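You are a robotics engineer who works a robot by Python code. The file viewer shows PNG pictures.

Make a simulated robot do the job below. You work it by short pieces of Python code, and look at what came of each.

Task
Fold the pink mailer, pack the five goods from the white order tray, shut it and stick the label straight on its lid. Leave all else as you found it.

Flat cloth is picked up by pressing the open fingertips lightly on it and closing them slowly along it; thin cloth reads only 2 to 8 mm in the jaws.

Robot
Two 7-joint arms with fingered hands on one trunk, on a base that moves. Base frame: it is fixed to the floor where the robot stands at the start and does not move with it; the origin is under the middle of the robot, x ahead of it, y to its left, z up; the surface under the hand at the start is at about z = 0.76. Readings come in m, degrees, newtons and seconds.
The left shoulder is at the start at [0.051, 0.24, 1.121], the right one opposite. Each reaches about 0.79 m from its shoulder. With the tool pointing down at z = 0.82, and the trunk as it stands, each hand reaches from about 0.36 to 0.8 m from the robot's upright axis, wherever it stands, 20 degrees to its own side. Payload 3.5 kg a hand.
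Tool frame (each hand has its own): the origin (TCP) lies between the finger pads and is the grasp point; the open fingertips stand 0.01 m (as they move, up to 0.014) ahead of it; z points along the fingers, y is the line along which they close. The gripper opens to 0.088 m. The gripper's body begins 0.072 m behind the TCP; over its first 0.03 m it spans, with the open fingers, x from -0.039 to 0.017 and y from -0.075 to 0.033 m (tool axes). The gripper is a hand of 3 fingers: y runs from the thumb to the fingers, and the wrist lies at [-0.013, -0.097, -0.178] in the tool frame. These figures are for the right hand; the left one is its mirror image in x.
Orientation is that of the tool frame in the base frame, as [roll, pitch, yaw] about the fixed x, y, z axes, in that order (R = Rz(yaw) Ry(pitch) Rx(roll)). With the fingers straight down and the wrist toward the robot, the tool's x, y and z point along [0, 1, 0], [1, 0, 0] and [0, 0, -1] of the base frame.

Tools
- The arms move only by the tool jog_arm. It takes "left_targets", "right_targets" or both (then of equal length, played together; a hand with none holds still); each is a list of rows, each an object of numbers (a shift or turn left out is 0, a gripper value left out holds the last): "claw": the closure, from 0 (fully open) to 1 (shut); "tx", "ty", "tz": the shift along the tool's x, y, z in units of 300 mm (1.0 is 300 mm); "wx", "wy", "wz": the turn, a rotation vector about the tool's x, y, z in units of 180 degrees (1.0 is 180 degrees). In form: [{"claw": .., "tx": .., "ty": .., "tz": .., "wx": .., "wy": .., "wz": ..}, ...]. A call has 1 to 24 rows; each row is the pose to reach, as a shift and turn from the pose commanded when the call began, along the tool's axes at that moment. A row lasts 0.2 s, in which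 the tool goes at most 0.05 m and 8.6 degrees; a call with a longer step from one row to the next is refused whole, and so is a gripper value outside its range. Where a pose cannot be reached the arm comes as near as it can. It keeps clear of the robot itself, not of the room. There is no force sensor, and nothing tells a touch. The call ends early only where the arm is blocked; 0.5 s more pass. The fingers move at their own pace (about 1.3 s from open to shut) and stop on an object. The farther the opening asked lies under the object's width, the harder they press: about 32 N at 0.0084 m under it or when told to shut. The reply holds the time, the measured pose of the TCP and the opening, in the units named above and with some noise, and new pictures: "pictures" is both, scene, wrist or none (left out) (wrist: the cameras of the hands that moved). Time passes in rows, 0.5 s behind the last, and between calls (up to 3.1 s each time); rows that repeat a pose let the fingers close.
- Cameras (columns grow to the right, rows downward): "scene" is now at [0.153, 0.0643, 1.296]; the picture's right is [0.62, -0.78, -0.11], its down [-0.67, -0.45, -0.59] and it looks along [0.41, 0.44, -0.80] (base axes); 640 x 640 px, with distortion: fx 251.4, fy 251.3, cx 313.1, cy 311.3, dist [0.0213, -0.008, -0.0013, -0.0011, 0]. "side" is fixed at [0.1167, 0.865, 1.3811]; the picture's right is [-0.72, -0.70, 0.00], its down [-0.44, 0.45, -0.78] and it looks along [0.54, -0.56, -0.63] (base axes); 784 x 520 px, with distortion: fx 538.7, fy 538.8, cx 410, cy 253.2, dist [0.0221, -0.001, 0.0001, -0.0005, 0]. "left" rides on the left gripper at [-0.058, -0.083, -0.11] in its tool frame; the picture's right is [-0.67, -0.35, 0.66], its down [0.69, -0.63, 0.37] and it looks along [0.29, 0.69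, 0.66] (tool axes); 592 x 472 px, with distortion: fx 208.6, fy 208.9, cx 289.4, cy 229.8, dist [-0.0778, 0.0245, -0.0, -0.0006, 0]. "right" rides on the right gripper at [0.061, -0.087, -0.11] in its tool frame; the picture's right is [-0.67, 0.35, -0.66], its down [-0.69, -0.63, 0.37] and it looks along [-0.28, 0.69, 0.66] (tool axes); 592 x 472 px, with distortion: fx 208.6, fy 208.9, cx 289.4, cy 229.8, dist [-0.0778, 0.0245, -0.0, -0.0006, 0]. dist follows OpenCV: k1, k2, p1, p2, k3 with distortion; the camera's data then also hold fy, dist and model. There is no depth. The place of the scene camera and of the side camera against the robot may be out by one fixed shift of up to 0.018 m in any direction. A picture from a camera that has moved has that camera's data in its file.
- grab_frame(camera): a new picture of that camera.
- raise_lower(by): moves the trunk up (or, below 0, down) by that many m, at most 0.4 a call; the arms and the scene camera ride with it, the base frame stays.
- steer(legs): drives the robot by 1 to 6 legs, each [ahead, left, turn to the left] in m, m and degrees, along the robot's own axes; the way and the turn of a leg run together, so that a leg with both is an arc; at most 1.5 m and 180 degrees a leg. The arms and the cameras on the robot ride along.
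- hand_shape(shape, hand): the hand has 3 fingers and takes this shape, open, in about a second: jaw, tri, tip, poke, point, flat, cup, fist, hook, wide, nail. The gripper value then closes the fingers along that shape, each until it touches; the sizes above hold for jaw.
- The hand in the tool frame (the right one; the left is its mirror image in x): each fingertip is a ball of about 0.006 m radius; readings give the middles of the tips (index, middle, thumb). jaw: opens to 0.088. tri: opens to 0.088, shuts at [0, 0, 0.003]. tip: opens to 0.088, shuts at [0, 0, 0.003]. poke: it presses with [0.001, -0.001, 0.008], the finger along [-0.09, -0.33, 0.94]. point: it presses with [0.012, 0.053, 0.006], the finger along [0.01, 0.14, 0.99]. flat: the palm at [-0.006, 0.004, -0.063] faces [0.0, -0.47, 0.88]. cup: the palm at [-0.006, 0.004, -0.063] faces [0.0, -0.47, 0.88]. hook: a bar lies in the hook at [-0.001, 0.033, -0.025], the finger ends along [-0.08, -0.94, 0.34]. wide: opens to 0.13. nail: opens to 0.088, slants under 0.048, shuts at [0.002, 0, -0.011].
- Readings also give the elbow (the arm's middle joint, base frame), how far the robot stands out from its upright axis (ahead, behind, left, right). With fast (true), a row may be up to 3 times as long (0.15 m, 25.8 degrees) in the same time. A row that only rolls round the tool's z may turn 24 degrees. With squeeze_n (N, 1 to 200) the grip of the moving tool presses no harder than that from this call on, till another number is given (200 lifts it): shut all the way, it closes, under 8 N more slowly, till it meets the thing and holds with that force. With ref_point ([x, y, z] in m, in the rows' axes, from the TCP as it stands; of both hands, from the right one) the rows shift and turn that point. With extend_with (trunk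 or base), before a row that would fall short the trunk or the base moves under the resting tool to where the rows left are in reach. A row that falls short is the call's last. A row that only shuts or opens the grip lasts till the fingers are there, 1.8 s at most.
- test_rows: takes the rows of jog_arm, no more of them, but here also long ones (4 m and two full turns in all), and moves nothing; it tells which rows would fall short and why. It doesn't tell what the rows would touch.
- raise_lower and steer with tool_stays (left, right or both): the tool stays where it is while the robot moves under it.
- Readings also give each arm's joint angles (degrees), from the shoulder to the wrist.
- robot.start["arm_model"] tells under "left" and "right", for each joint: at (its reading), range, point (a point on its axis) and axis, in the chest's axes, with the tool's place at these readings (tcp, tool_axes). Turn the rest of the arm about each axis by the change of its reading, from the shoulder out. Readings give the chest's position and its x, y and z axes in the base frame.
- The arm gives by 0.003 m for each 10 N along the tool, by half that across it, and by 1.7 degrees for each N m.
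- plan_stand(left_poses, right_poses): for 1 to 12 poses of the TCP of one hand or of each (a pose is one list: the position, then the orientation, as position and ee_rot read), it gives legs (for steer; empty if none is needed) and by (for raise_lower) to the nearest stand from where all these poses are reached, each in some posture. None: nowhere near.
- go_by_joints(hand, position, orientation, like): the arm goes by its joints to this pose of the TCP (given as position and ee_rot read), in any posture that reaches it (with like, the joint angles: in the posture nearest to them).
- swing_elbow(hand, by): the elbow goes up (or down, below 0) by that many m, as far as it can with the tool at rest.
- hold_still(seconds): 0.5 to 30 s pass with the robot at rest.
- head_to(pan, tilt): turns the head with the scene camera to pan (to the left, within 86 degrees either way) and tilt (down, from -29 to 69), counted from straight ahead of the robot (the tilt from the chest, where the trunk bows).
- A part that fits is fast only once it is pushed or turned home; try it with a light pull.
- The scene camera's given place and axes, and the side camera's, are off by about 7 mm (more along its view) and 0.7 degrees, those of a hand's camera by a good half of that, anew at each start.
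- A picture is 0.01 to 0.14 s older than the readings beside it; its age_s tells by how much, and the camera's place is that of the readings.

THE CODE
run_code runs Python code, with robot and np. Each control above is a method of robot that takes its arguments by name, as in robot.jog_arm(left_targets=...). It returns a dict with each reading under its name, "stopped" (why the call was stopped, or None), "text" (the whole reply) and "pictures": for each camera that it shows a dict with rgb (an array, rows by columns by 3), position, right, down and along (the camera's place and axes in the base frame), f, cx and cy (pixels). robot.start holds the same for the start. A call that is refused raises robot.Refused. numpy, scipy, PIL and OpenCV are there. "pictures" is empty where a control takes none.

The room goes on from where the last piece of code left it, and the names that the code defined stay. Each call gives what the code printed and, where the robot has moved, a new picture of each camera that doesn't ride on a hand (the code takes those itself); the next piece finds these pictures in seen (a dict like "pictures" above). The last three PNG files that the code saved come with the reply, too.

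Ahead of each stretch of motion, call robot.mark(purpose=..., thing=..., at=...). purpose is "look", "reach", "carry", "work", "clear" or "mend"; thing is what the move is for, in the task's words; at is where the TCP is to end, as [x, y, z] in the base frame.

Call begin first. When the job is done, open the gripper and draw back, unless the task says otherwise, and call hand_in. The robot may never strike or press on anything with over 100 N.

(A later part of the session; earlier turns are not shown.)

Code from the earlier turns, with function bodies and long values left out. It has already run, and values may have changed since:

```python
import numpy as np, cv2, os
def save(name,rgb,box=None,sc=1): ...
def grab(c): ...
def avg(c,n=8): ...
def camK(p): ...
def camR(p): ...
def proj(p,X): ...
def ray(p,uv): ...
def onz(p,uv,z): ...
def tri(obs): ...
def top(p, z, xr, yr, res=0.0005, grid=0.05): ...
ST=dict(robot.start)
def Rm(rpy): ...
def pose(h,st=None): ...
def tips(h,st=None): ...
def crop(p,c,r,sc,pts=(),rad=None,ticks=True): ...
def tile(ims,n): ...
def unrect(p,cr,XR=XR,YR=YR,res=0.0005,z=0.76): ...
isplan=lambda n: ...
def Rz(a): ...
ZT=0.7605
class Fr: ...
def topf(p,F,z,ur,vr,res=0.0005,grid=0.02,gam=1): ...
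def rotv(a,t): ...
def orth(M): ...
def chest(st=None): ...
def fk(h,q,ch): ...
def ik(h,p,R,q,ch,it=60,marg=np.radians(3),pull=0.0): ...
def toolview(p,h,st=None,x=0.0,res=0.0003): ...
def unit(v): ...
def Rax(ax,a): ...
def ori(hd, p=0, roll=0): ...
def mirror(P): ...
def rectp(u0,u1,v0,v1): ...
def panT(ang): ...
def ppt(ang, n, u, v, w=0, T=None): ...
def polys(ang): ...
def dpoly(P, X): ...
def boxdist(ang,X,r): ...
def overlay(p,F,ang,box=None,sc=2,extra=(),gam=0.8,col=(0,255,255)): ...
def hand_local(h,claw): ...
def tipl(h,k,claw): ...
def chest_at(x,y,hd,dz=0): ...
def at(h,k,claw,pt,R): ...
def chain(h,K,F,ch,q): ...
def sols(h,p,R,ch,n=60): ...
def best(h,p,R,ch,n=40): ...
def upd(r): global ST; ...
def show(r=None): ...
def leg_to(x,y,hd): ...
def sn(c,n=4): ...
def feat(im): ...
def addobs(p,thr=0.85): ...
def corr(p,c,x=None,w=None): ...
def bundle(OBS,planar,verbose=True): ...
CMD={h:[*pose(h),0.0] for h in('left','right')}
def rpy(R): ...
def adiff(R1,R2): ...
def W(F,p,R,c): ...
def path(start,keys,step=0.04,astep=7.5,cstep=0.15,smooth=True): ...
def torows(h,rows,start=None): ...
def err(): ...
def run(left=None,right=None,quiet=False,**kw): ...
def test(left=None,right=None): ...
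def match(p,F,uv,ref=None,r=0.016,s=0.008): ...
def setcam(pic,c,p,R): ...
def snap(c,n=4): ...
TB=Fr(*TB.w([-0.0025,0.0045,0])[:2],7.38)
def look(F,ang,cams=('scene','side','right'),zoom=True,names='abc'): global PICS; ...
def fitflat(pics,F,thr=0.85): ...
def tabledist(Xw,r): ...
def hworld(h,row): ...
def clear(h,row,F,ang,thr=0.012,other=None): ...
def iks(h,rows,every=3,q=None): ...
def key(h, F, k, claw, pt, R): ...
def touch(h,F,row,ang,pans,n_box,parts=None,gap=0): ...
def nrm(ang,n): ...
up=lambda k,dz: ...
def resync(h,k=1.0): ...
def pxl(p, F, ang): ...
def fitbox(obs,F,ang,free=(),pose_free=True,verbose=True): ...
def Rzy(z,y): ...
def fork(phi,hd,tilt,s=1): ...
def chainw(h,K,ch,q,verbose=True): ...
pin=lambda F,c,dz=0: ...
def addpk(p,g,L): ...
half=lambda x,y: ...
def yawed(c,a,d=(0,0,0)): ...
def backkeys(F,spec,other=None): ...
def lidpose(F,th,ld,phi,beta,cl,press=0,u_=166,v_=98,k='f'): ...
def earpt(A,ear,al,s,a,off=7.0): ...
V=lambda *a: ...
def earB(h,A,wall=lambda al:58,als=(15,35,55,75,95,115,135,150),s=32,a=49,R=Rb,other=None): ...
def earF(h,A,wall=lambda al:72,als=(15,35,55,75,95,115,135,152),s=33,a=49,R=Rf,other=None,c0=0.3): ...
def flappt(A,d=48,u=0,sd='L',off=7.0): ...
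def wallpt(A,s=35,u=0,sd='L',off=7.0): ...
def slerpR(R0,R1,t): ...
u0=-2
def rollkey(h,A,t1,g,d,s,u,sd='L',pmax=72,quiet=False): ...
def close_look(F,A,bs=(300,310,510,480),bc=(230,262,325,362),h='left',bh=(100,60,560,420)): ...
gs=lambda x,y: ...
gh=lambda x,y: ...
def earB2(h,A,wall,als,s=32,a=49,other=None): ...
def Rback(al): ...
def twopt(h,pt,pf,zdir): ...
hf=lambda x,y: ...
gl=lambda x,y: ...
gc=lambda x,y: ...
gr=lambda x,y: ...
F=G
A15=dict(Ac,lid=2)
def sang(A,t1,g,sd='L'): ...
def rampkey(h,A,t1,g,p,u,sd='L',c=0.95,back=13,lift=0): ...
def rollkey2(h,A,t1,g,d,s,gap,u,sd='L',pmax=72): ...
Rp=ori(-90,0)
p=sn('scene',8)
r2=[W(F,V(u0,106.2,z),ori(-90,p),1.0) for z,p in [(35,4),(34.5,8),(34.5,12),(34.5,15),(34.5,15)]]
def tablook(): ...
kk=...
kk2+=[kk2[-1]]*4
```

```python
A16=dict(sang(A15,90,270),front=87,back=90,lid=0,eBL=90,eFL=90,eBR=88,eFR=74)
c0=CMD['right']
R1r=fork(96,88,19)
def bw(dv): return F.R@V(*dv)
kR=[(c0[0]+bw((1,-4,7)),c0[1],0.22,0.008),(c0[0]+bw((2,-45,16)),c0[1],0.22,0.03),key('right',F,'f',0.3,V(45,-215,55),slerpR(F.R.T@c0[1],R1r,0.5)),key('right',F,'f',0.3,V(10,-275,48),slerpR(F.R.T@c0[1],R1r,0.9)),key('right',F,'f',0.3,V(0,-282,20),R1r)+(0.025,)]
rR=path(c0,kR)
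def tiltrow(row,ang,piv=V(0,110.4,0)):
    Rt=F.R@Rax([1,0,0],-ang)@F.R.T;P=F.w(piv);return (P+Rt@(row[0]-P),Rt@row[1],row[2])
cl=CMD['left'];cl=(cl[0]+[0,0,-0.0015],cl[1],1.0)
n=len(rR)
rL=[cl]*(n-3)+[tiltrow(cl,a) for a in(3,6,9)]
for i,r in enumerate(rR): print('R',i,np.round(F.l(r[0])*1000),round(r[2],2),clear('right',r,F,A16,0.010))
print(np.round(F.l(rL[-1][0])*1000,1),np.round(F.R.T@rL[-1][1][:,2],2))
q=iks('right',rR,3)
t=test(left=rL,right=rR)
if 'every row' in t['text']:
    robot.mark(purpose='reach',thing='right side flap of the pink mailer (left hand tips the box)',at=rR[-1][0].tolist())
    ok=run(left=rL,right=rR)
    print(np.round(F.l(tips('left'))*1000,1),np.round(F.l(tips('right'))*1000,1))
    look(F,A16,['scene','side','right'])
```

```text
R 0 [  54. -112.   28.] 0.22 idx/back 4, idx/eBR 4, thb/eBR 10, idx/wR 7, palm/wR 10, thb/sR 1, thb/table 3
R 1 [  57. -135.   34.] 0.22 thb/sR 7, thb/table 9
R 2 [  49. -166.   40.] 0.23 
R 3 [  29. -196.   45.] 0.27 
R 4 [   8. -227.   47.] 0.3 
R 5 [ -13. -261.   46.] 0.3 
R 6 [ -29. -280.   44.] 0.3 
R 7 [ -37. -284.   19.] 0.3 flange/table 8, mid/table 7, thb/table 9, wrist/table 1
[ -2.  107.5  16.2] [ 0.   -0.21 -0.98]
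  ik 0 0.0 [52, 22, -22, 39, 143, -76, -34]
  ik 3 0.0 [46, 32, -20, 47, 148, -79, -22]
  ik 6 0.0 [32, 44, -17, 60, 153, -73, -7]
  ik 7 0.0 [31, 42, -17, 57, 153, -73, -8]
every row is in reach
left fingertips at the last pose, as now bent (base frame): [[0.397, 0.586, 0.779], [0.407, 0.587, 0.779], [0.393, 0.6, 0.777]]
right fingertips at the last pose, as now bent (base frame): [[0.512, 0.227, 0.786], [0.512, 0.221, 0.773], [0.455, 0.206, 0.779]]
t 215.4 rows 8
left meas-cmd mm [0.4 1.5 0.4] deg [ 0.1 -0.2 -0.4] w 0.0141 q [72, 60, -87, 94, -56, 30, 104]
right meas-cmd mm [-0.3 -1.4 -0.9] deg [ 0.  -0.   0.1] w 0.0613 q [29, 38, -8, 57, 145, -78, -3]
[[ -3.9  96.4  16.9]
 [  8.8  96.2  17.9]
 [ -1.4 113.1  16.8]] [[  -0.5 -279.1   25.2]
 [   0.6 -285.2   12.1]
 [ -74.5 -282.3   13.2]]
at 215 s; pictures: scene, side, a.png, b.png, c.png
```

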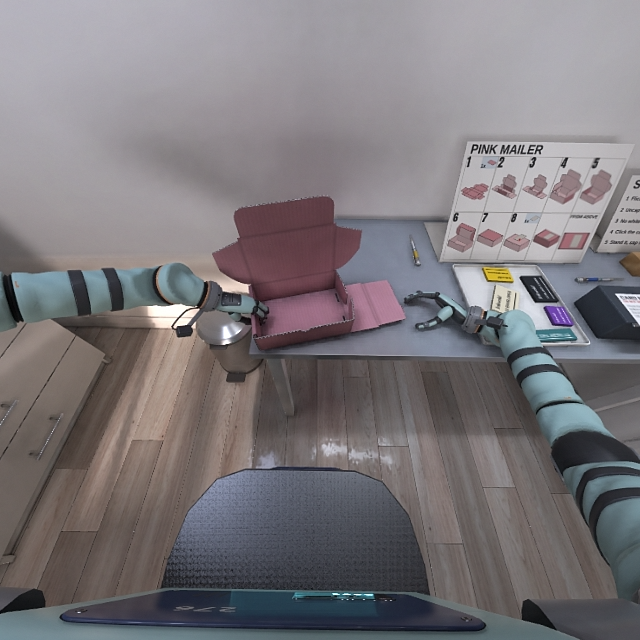

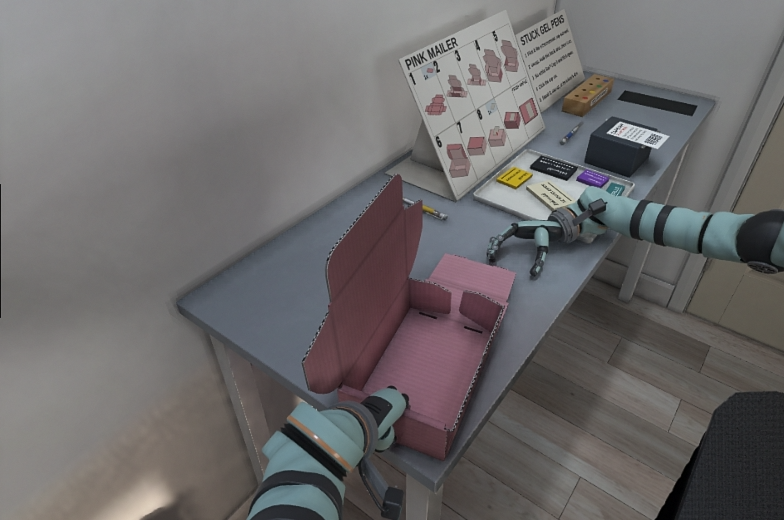

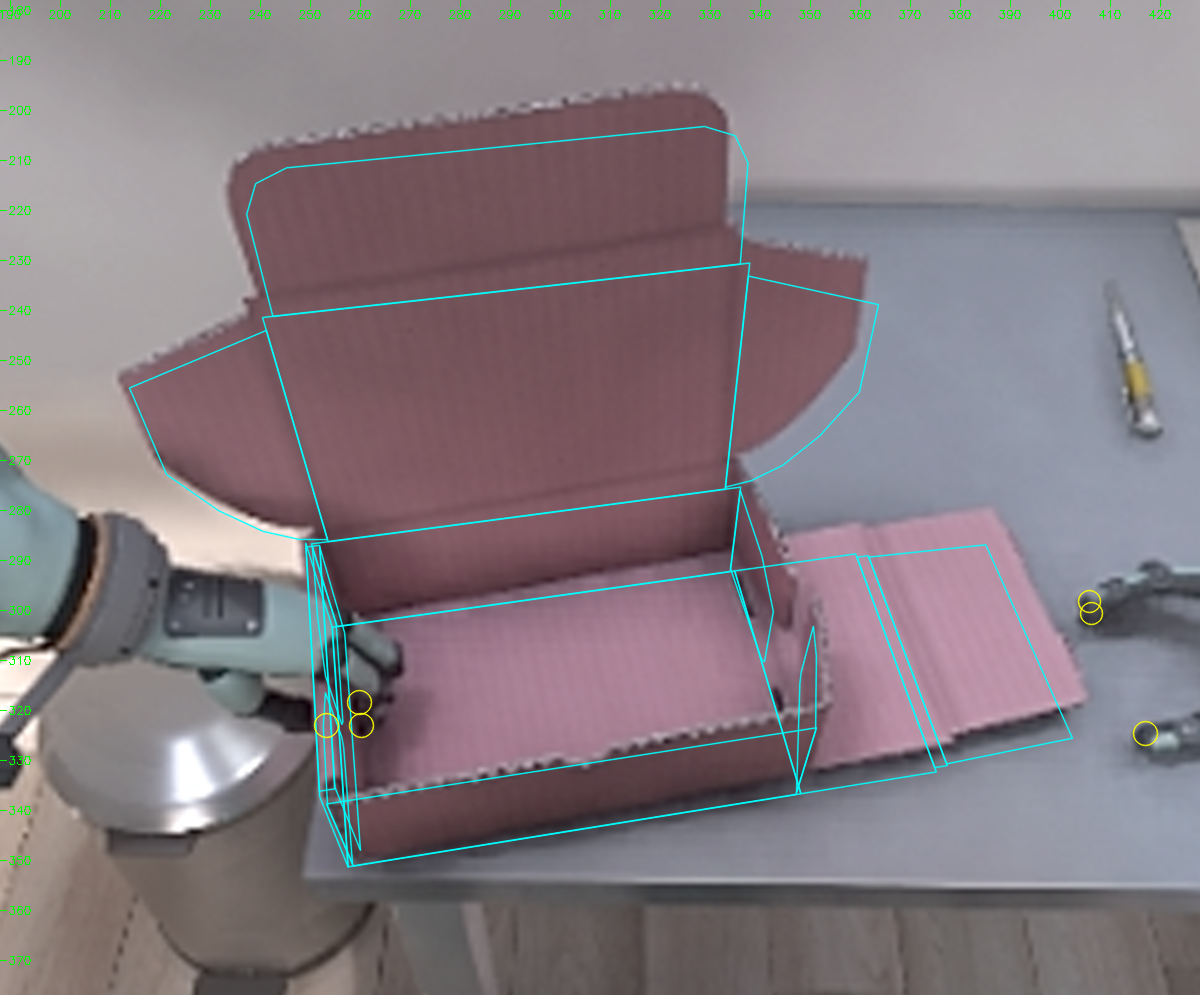

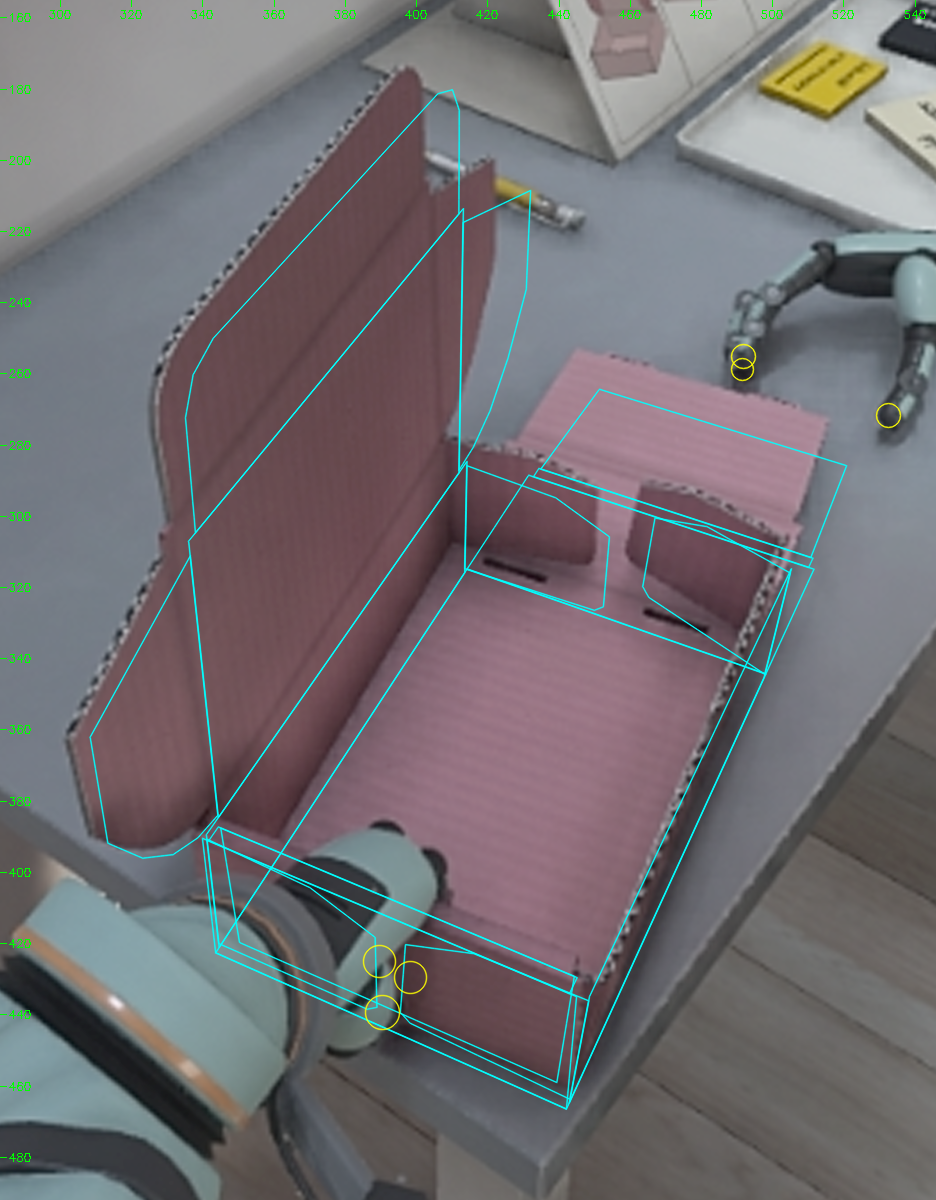

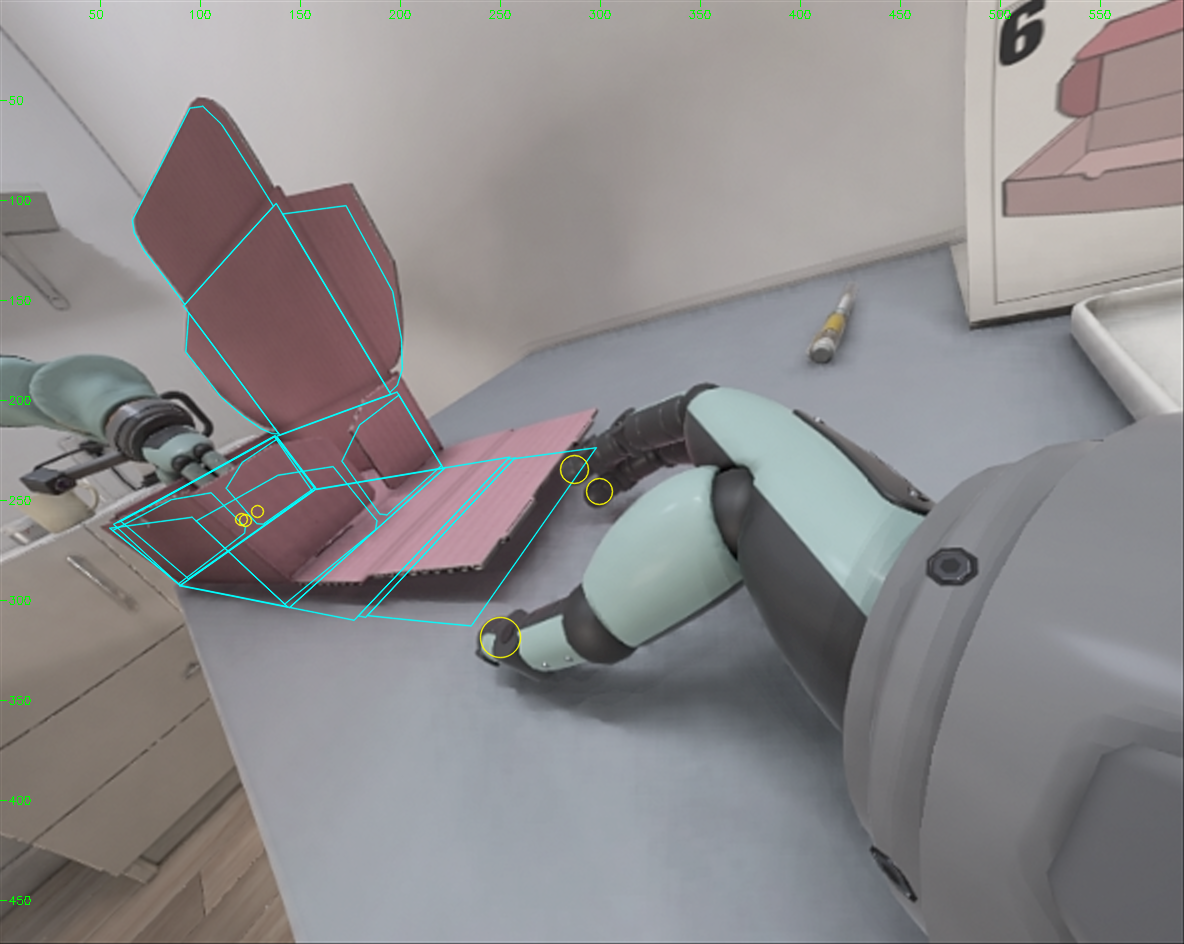

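```python
g1=pxl(PICS['scene'],F,A16);g2=pxl(PICS['side'],F,A16)
for a,b,c in [((1087,697),(829,416),(483,567)),((991,508),(575,349),(597,410))]:
    P=tri([(PICS['scene'],g1(*a)),(PICS['side'],g2(*b)),(PICS['right'],np.array(c)/2)])
    print(P if isinstance(P,tuple) else None, np.round(F.l(P[0] if isinstance(P,tuple) else P)*1000,1))
X,r_,nm=hworld('right',CMD['right']);i=np.argmin(X[:,2]-r_);print(nm[i],np.round(TB.l(X[i])*1000),r_[i])
save('a.png',overlay(PICS['scene'],F,None,(430,250,610,380),6,[]))
save('b.png',overlay(PICS['side'],F,None,(460,140,680,290),5,[]))
```

```text
(array([0.46321753, 0.23037929, 0.77942926]), [[0.3, -0.5], [0.3, 0.9], [-0.1, -0.3]]) [ -51.  -260.2   18.9]
(array([0.58358731, 0.27589096, 0.77892454]), [[-0.2, -0.7], [0.8, 0.6], [0.4, 0.2]]) [  77.6 -254.9   18.4]
wrist [  48. -590.   55.] 0.054
at 215 s; pictures: a.png, b.png
```

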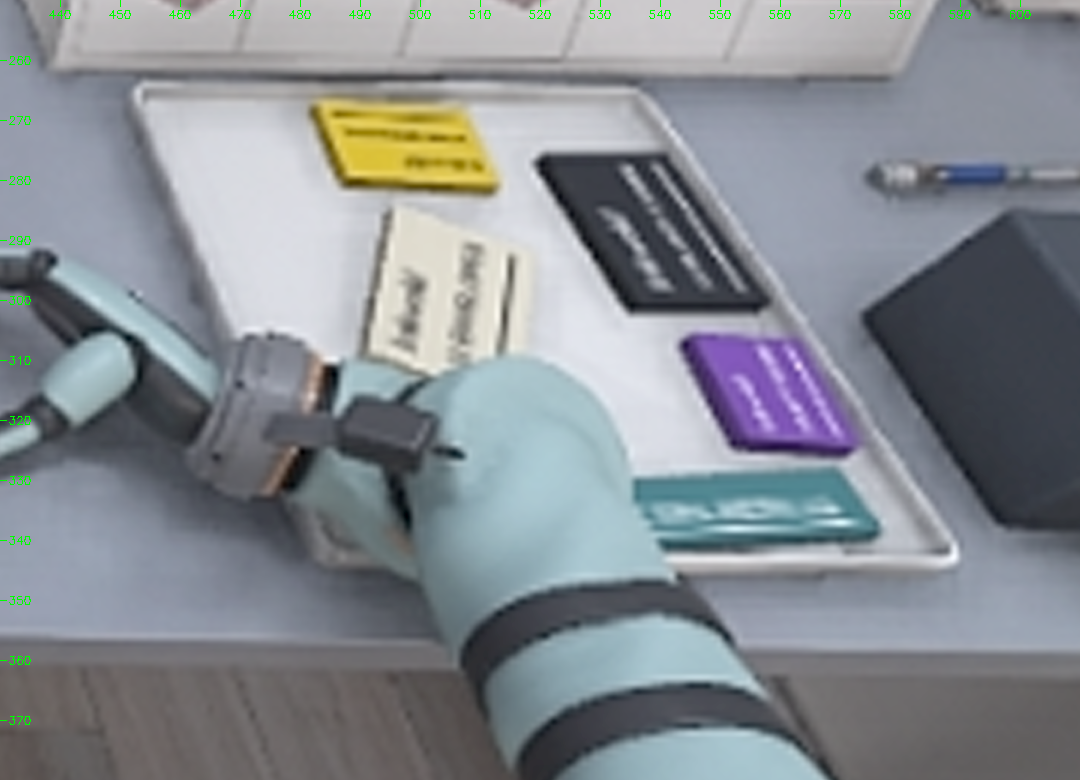

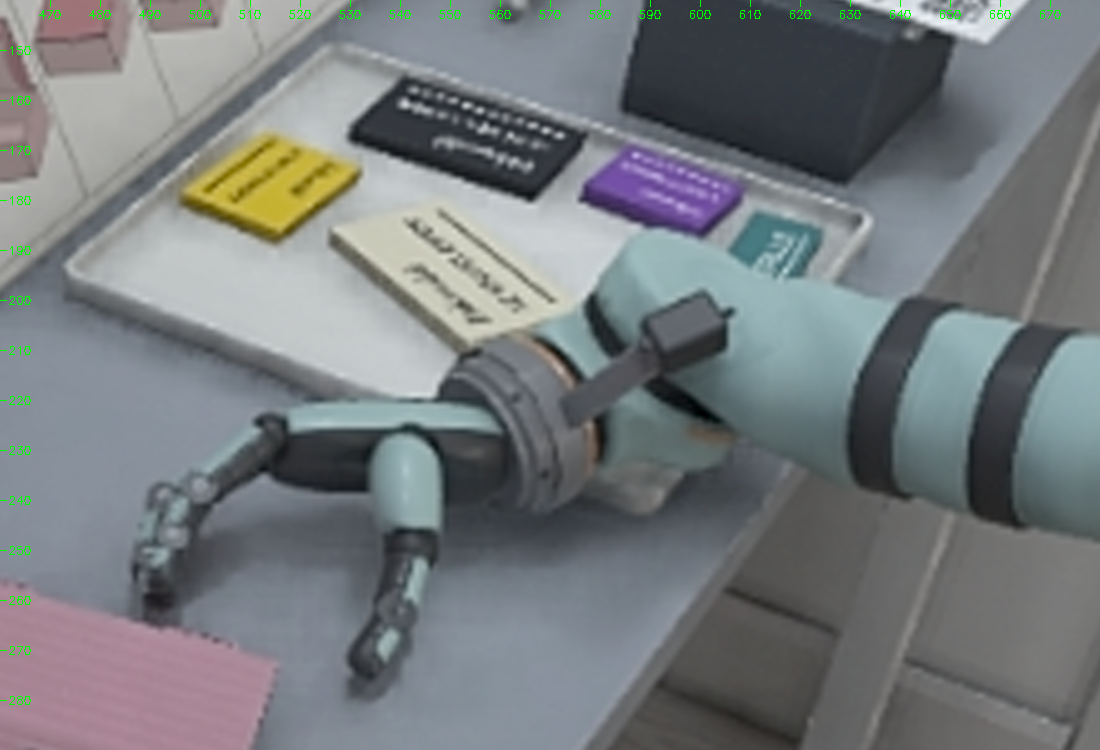

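```python
sa=lambda x,y:np.array([430+x/6,250+y/6]);sb=lambda x,y:np.array([460+x/5,140+y/5])
TRAY=[]
for a,b in [((133,85),(64,265)),((648,85),(325,42)),((960,555),(876,215))]:
    P,res=tri([(PICS['scene'],sa(*a)),(PICS['side'],sb(*b))]);TRAY.append(P);print(np.round(TB.l(P)*1000),np.round(P,3),res)
print(np.round(TB.l(onz(PICS['scene'],sa(318,560),ZT+0.006))*1000))
def boxd(X,r,lo,hi):
    d=np.maximum(np.maximum(lo-X,X-hi),0);return np.linalg.norm(d,axis=1)-r
OBS={'tray':(V(25,-835,0),V(325,-548,20)),'pen':(V(280,-480,0),V(435,-450,14))}
def clearT(h,row,thr=0.015):
    X,r,nm=hworld(h,row);L=TB.l(X);out=[]
    for n,(lo,hi) in OBS.items():
        d=boxd(L,r,lo,hi);i=d.argmin()
        if d[i]<thr: out.append('%s/%s %.0f'%(nm[i],n,d[i]*1000))
    return ', '.join(out)
R1r=fork(92,90,23)
k=key('right',F,'f',0.3,V(10,-272,22),R1r)
print(clear('right',k,F,A16,0.012),clearT('right',k,0.03),clearT('right',CMD['right'],0.03))
rR=path(CMD['right'],[k],step=0.01,astep=3)
cl=tuple(CMD['left']);rL=[tiltrow(cl,a) for a in(2.5,5,7.5)]
ok=run(left=rL,right=rR)
print(np.round(F.l(tips('left'))*1000,1),np.round(F.l(tips('right'))*1000,1))
look(F,A16,['scene','side','right'])
```

```text
[ 287. -557.   13.] [0.676 0.081 0.773] [[0.2, -0.4], [0.2, 0.6]]
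[ 300. -820.    1.] [ 0.723 -0.178  0.761] [[-0.0, 0.0], [-0.0, -0.0]]
[  31. -797.   17.] [ 0.453 -0.19   0.777] [[-0.1, 0.1], [-0.1, -0.1]]
[  31. -555.    6.]
mid/table 9 wrist/tray 5 wrist/tray -19
t 217.1 rows 3
left meas-cmd mm [0.8 1.6 0.7] deg [ 0.3 -0.1  0. ] w 0.0105 q [62, 61, -76, 92, -50, 33, 91]
right meas-cmd mm [-0.8 -0.3  0.6] deg [0.2 0.1 0.2] w 0.0613 q [30, 40, -12, 62, 139, -73, 3]
[[ -5.5  98.5  18.3]
 [ 10.4 100.5  19.4]
 [ -1.2 114.4  16.2]] [[   9.9 -267.4   28.4]
 [  10.1 -274.2   15.7]
 [ -64.8 -271.9   22.2]]
at 217 s; pictures: scene, side, a.png, b.png, c.png
```

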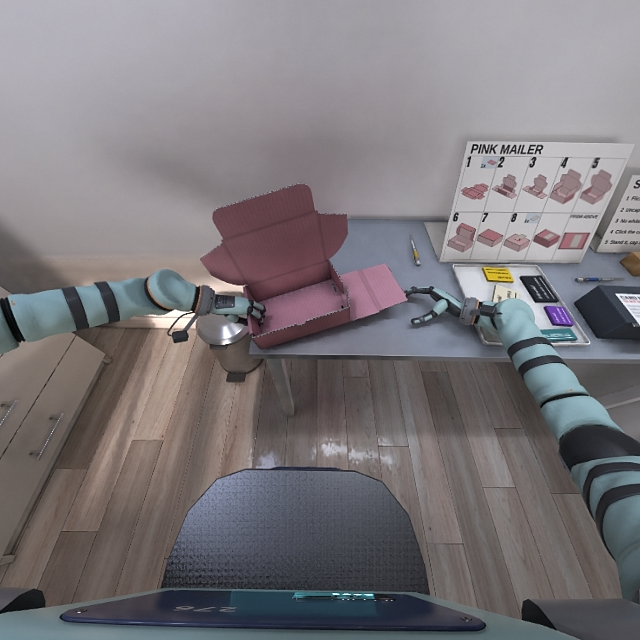

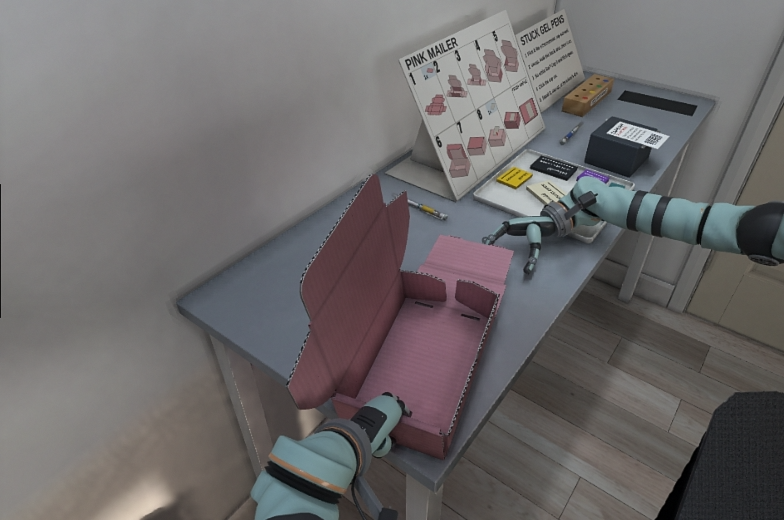

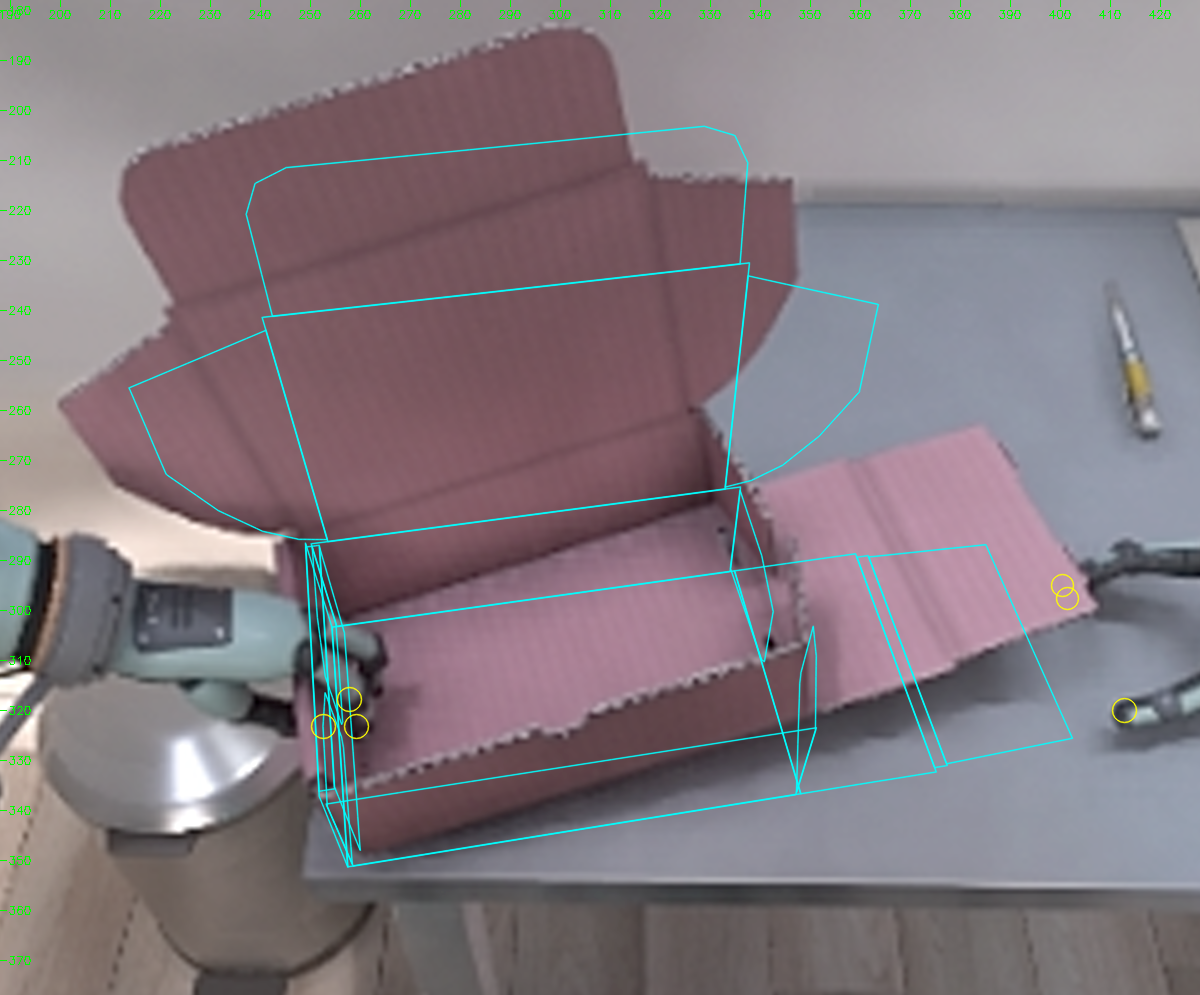

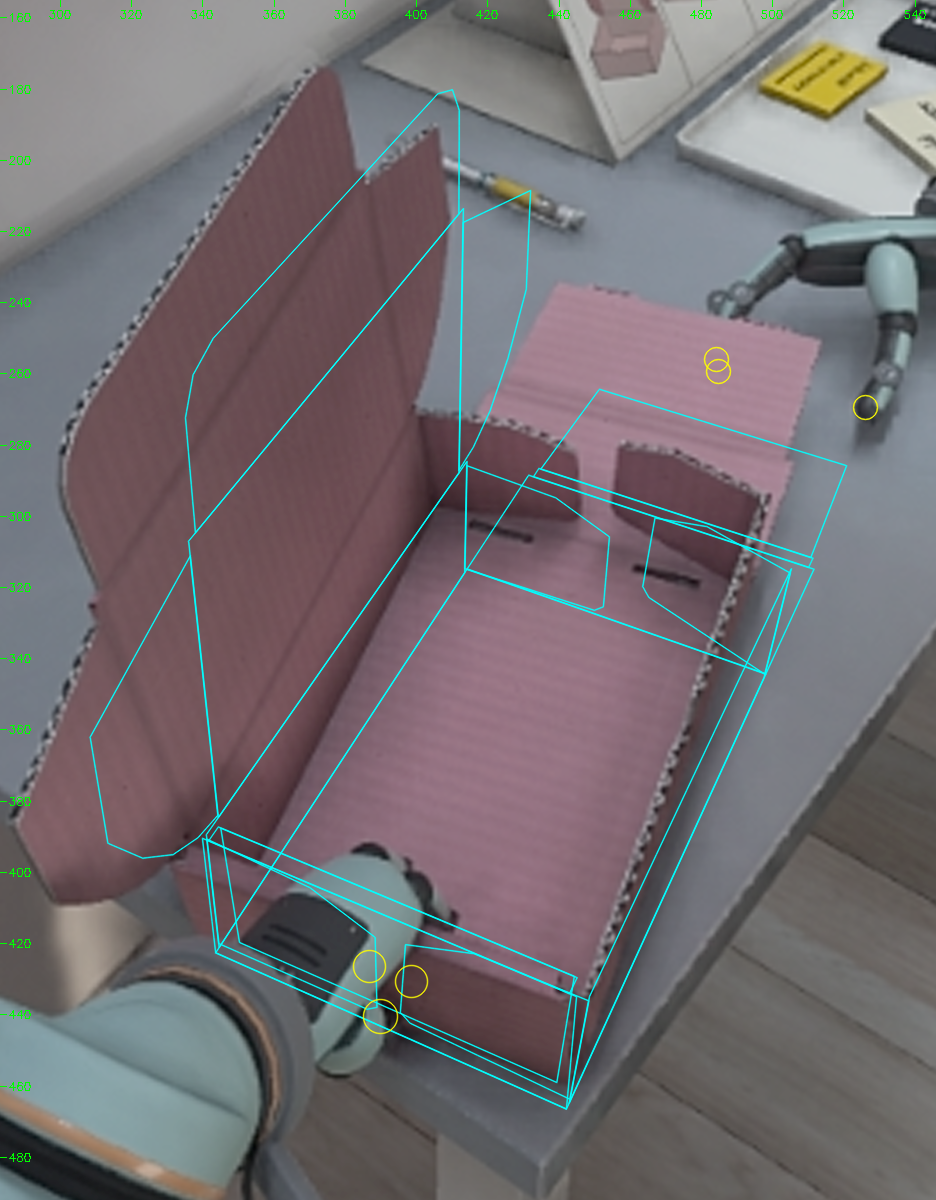

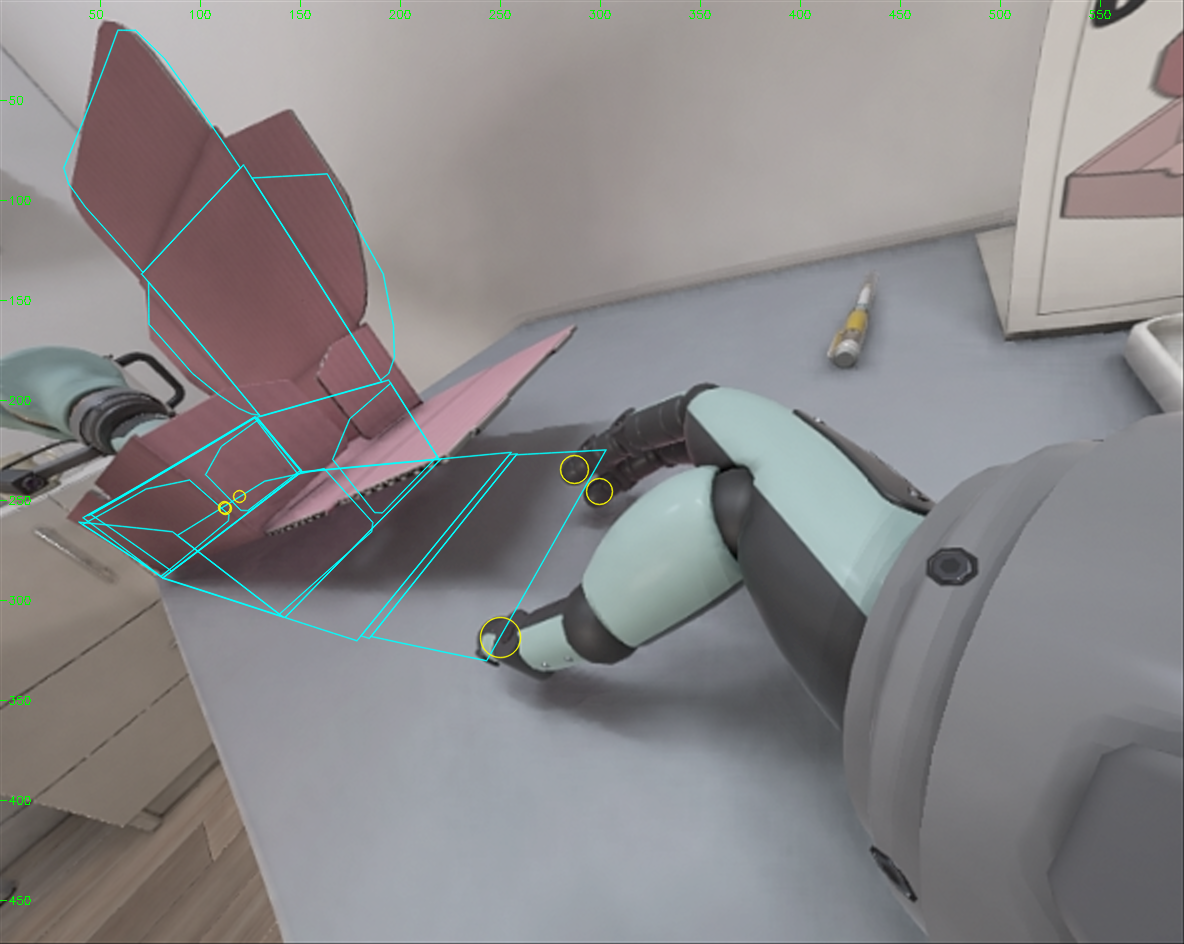

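```python
print([m for m in dir(Fr) if not m.startswith('_')])
ps=sn('scene',4);pd=sn('side',4);pr=sn('right',4)
save('a.png',ps['rgb'],None,2);save('b.png',pd['rgb'],None,1.6);save('c.png',pr['rgb'],None,2)
```

```text
['l', 'w']
at 217 s; pictures: a.png, b.png, c.png
```

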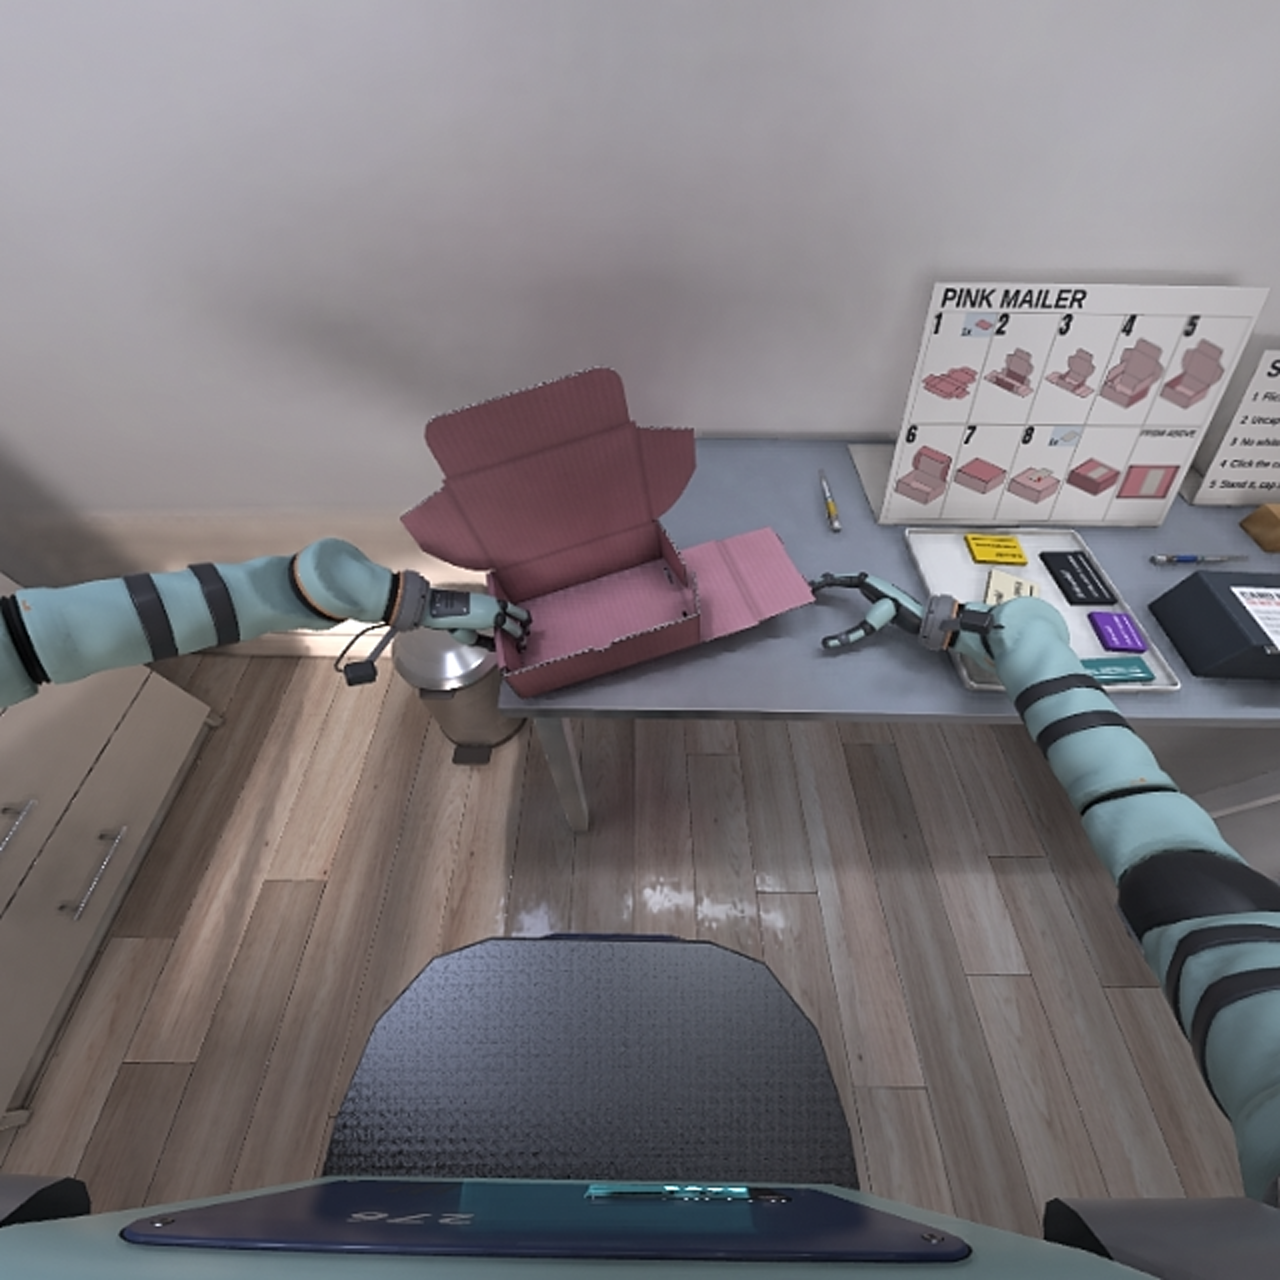

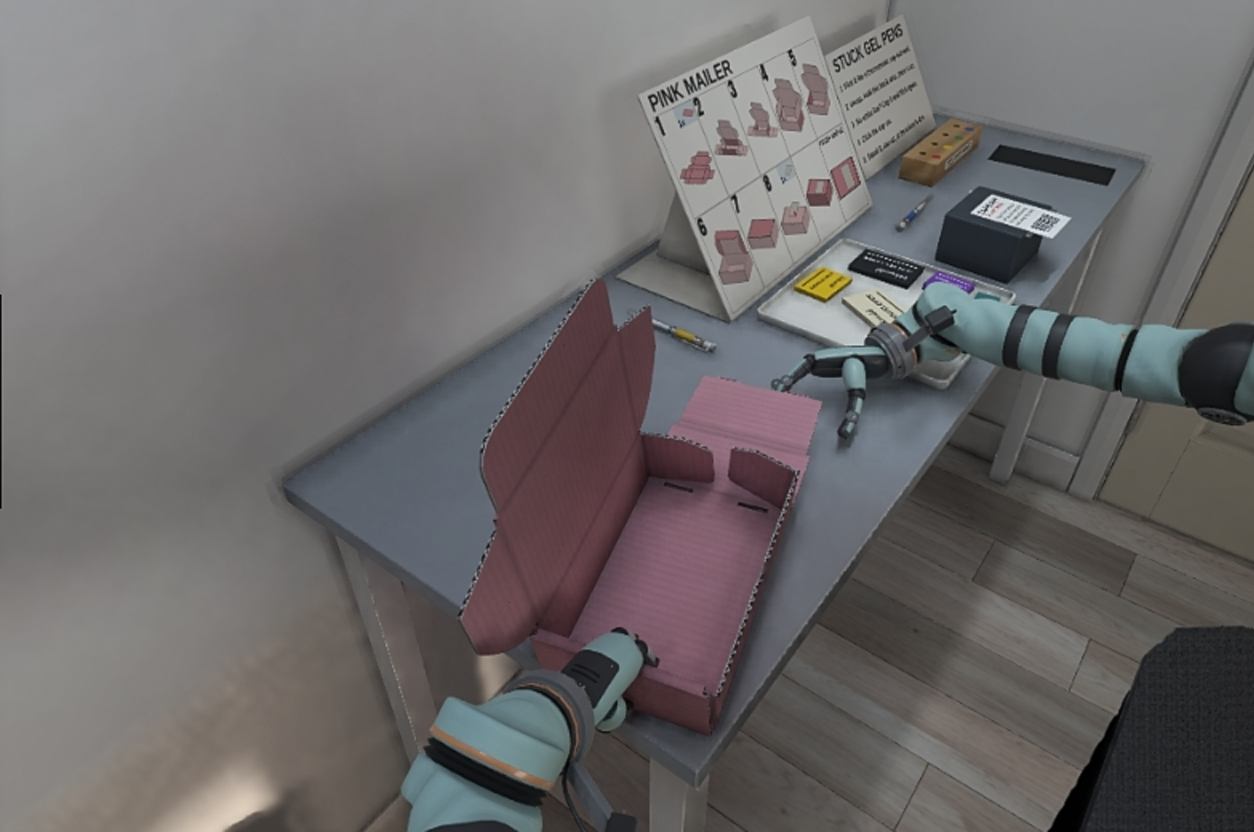

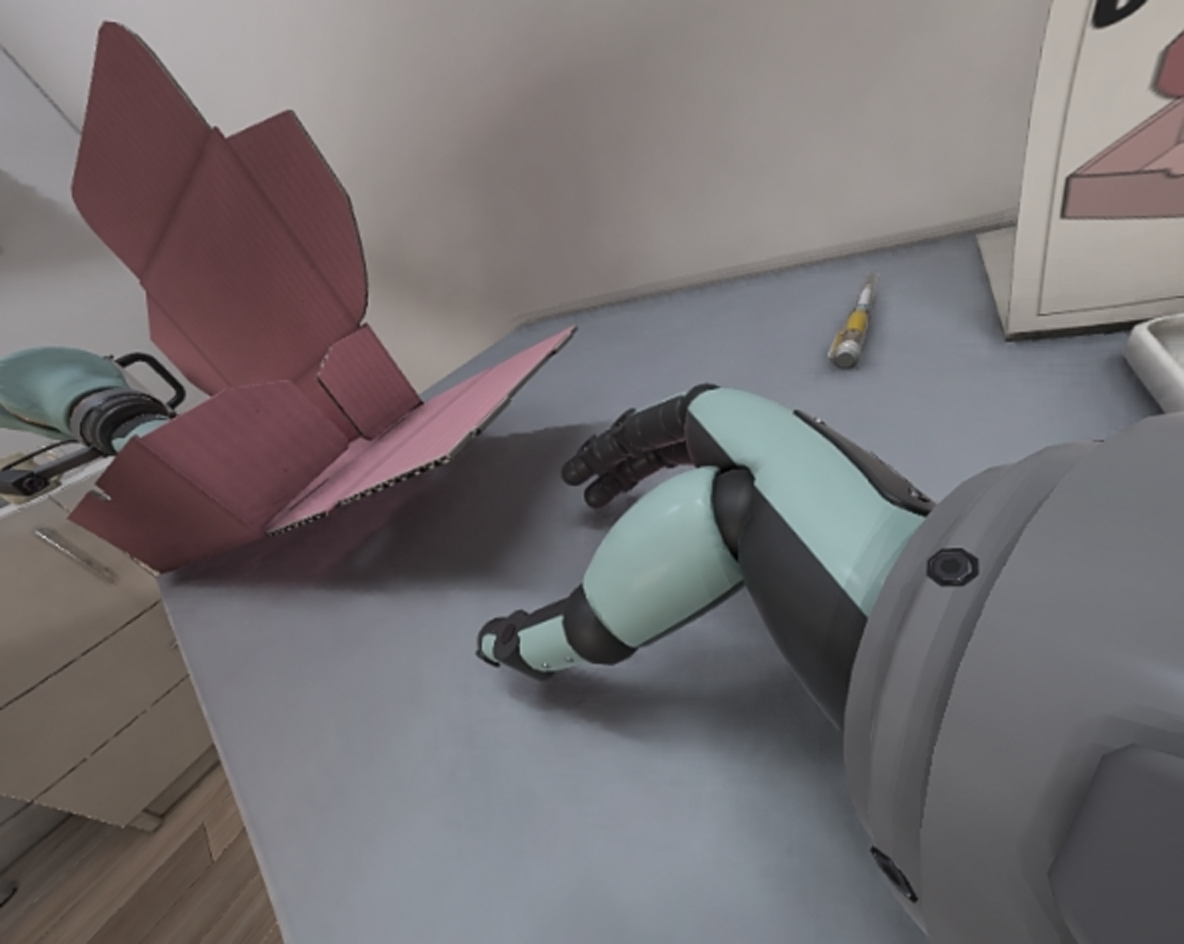

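```python
R1r=fork(92,90,23)
kR=[key('right',F,'f',0.3,V(14,-236,22),R1r)]
rR=path(CMD['right'],kR,step=0.014)
cl=tuple(CMD['left'])
rL=[cl]*(len(rR))+[tiltrow(cl,-a) for a in(4,8,11.5,14)]
c1=rL[-1];print(np.round(F.l(c1[0])*1000,1),np.round(F.R.T@c1[1][:,2],2))
rL+=[(c1[0],c1[1],0.66)]
kL=[W(F,V(-2,111,55),ori(-90,5),0.62),W(F,V(-2,104,98),ori(-88,3),0.55),W(F,V(-2,60,108),ori(-80,0),0.3)]
rL+=path(rL[-1],kL,step=0.03)
for i,r in enumerate(rL): print(i,np.round(F.l(r[0])*1000),round(r[2],2),clear('left',r,F,A16,0.008))
print(clear('right',rR[-1],F,dict(A16,sR=20),0.012),clearT('right',rR[-1],0.04))
t=test(left=rL,right=rR)
if 'every row' in t['text']:
    robot.mark(purpose='reach',thing='right side flap of the pink mailer (left hand sets the box back and goes to hold its floor)',at=rR[-1][0].tolist())
    ok=run(left=rL,right=rR)
    print(np.round(F.l(tips('left'))*1000,1),np.round(F.l(tips('right'))*1000,1))
    look(F,A16,['scene','side','right'])
```

```text
[ -2.  105.7  15.7] [ 0.  -0.1 -1. ]
0 [ -2. 110.  16.] 1.0 idx/floor 8, mid/floor 8, thb/floor 5, idx/eBL 5, mid/eBL -3, thb/eBL 3, idx/eFL -3, mid/eFL 6, thb/eFL 2, idx/sL -0, mid/sL -0, palm/sL 4, thb/sL -1, idx/tL -6, mid/tL -3, palm/tL 4, idx/iL -7, mid/iL -7, palm/iL 6, thb/iL 5, thb/table 5
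1 [ -2. 110.  16.] 1.0 idx/floor 8, mid/floor 8, thb/floor 5, idx/eBL 5, mid/eBL -3, thb/eBL 3, idx/eFL -3, mid/eFL 6, thb/eFL 2, idx/sL -0, mid/sL -0, palm/sL 4, thb/sL -1, idx/tL -6, mid/tL -3, palm/tL 4, idx/iL -7, mid/iL -7, palm/iL 6, thb/iL 5, thb/table 5
2 [ -2. 110.  16.] 1.0 idx/floor 8, mid/floor 8, thb/floor 5, idx/eBL 5, mid/eBL -3, thb/eBL 3, idx/eFL -3, mid/eFL 6, thb/eFL 2, idx/sL -0, mid/sL -0, palm/sL 4, thb/sL -1, idx/tL -6, mid/tL -3, palm/tL 4, idx/iL -7, mid/iL -7, palm/iL 6, thb/iL 5, thb/table 5
3 [ -2. 108.  16.] 1.0 idx/floor 7, mid/floor 7, thb/floor 5, idx/eBL 6, mid/eBL -2, thb/eBL 3, idx/eFL -2, mid/eFL 6, thb/eFL 1, idx/sL 1, mid/sL 1, palm/sL 4, thb/sL -2, idx/tL -1, mid/tL 1, palm/tL 4, idx/iL -6, mid/iL -6, palm/iL 4, thb/iL 4, thb/table 6
4 [ -2. 107.  16.] 1.0 idx/floor 6, mid/floor 6, thb/floor 5, idx/eBL 6, mid/eBL -1, thb/eBL 2, idx/eFL -1, mid/eFL 7, thb/eFL 0, idx/sL 2, mid/sL 2, palm/sL 5, thb/sL -3, idx/tL 3, mid/tL 5, palm/tL 4, idx/iL -5, mid/iL -5, palm/iL 4, thb/iL 4, thb/table 6
5 [ -2. 106.  16.] 1.0 idx/floor 6, mid/floor 6, thb/floor 4, idx/eBL 6, mid/eBL -0, thb/eBL 2, idx/eFL -0, mid/eFL 7, thb/eFL -0, idx/sL 2, mid/sL 2, palm/sL 7, thb/sL -4, idx/tL 7, palm/tL 5, idx/iL -4, mid/iL -4, palm/iL 5, thb/iL 3, idx/table 8, mid/table 8, thb/table 6
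6 [ -2. 106.  16.] 1.0 idx/floor 5, mid/floor 5, thb/floor 4, idx/eBL 7, mid/eBL 1, thb/eBL 1, idx/eFL 1, mid/eFL 7, thb/eFL -1, idx/sL 3, mid/sL 3, palm/sL 8, thb/sL -4, palm/tL 5, idx/iL -3, mid/iL -3, palm/iL 5, thb/iL 2, idx/table 7, mid/table 7, thb/table 6
7 [ -2. 106.  16.] 0.66 idx/floor 7, mid/floor 7, palm/sL 8, palm/tL 5, palm/iL 5
8 [ -2. 110.  42.] 0.64 idx/iL 7, mid/iL 8
9 [ -2. 110.  70.] 0.6 
10 [ -2. 105.  97.] 0.56 
11 [ -2.  90. 105.] 0.46 
12 [ -2.  60. 108.] 0.3 
idx/iR 6, mid/table 9 wrist/tray 5
every row is in reach
left fingertips at the last pose, as now bent (base frame): [[0.411, 0.537, 0.867], [0.424, 0.546, 0.869], [0.408, 0.554, 0.87]]
right fingertips at the last pose, as now bent (base frame): [[0.516, 0.277, 0.789], [0.518, 0.271, 0.776], [0.446, 0.249, 0.782]]
t 221.0 rows 13
left meas-cmd mm [ 1.4  1.1 -0.2] deg [ 0.  -0.1  0. ] w 0.0607 q [107, 56, -112, 103, -74, 23, 158]
right meas-cmd mm [-0.9  0.4  0.6] deg [0.2 0.1 0.2] w 0.0613 q [29, 39, -13, 68, 134, -67, 5]
[[  1.4  24.7 105.1]
 [ 14.7  26.  104.9]
 [ -6.9  97.6 104.8]] [[  14.  -230.7   28.4]
 [  14.1 -237.6   15.7]
 [ -60.7 -235.2   22.2]]
at 221 s; pictures: scene, side, a.png, b.png, c.png
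```

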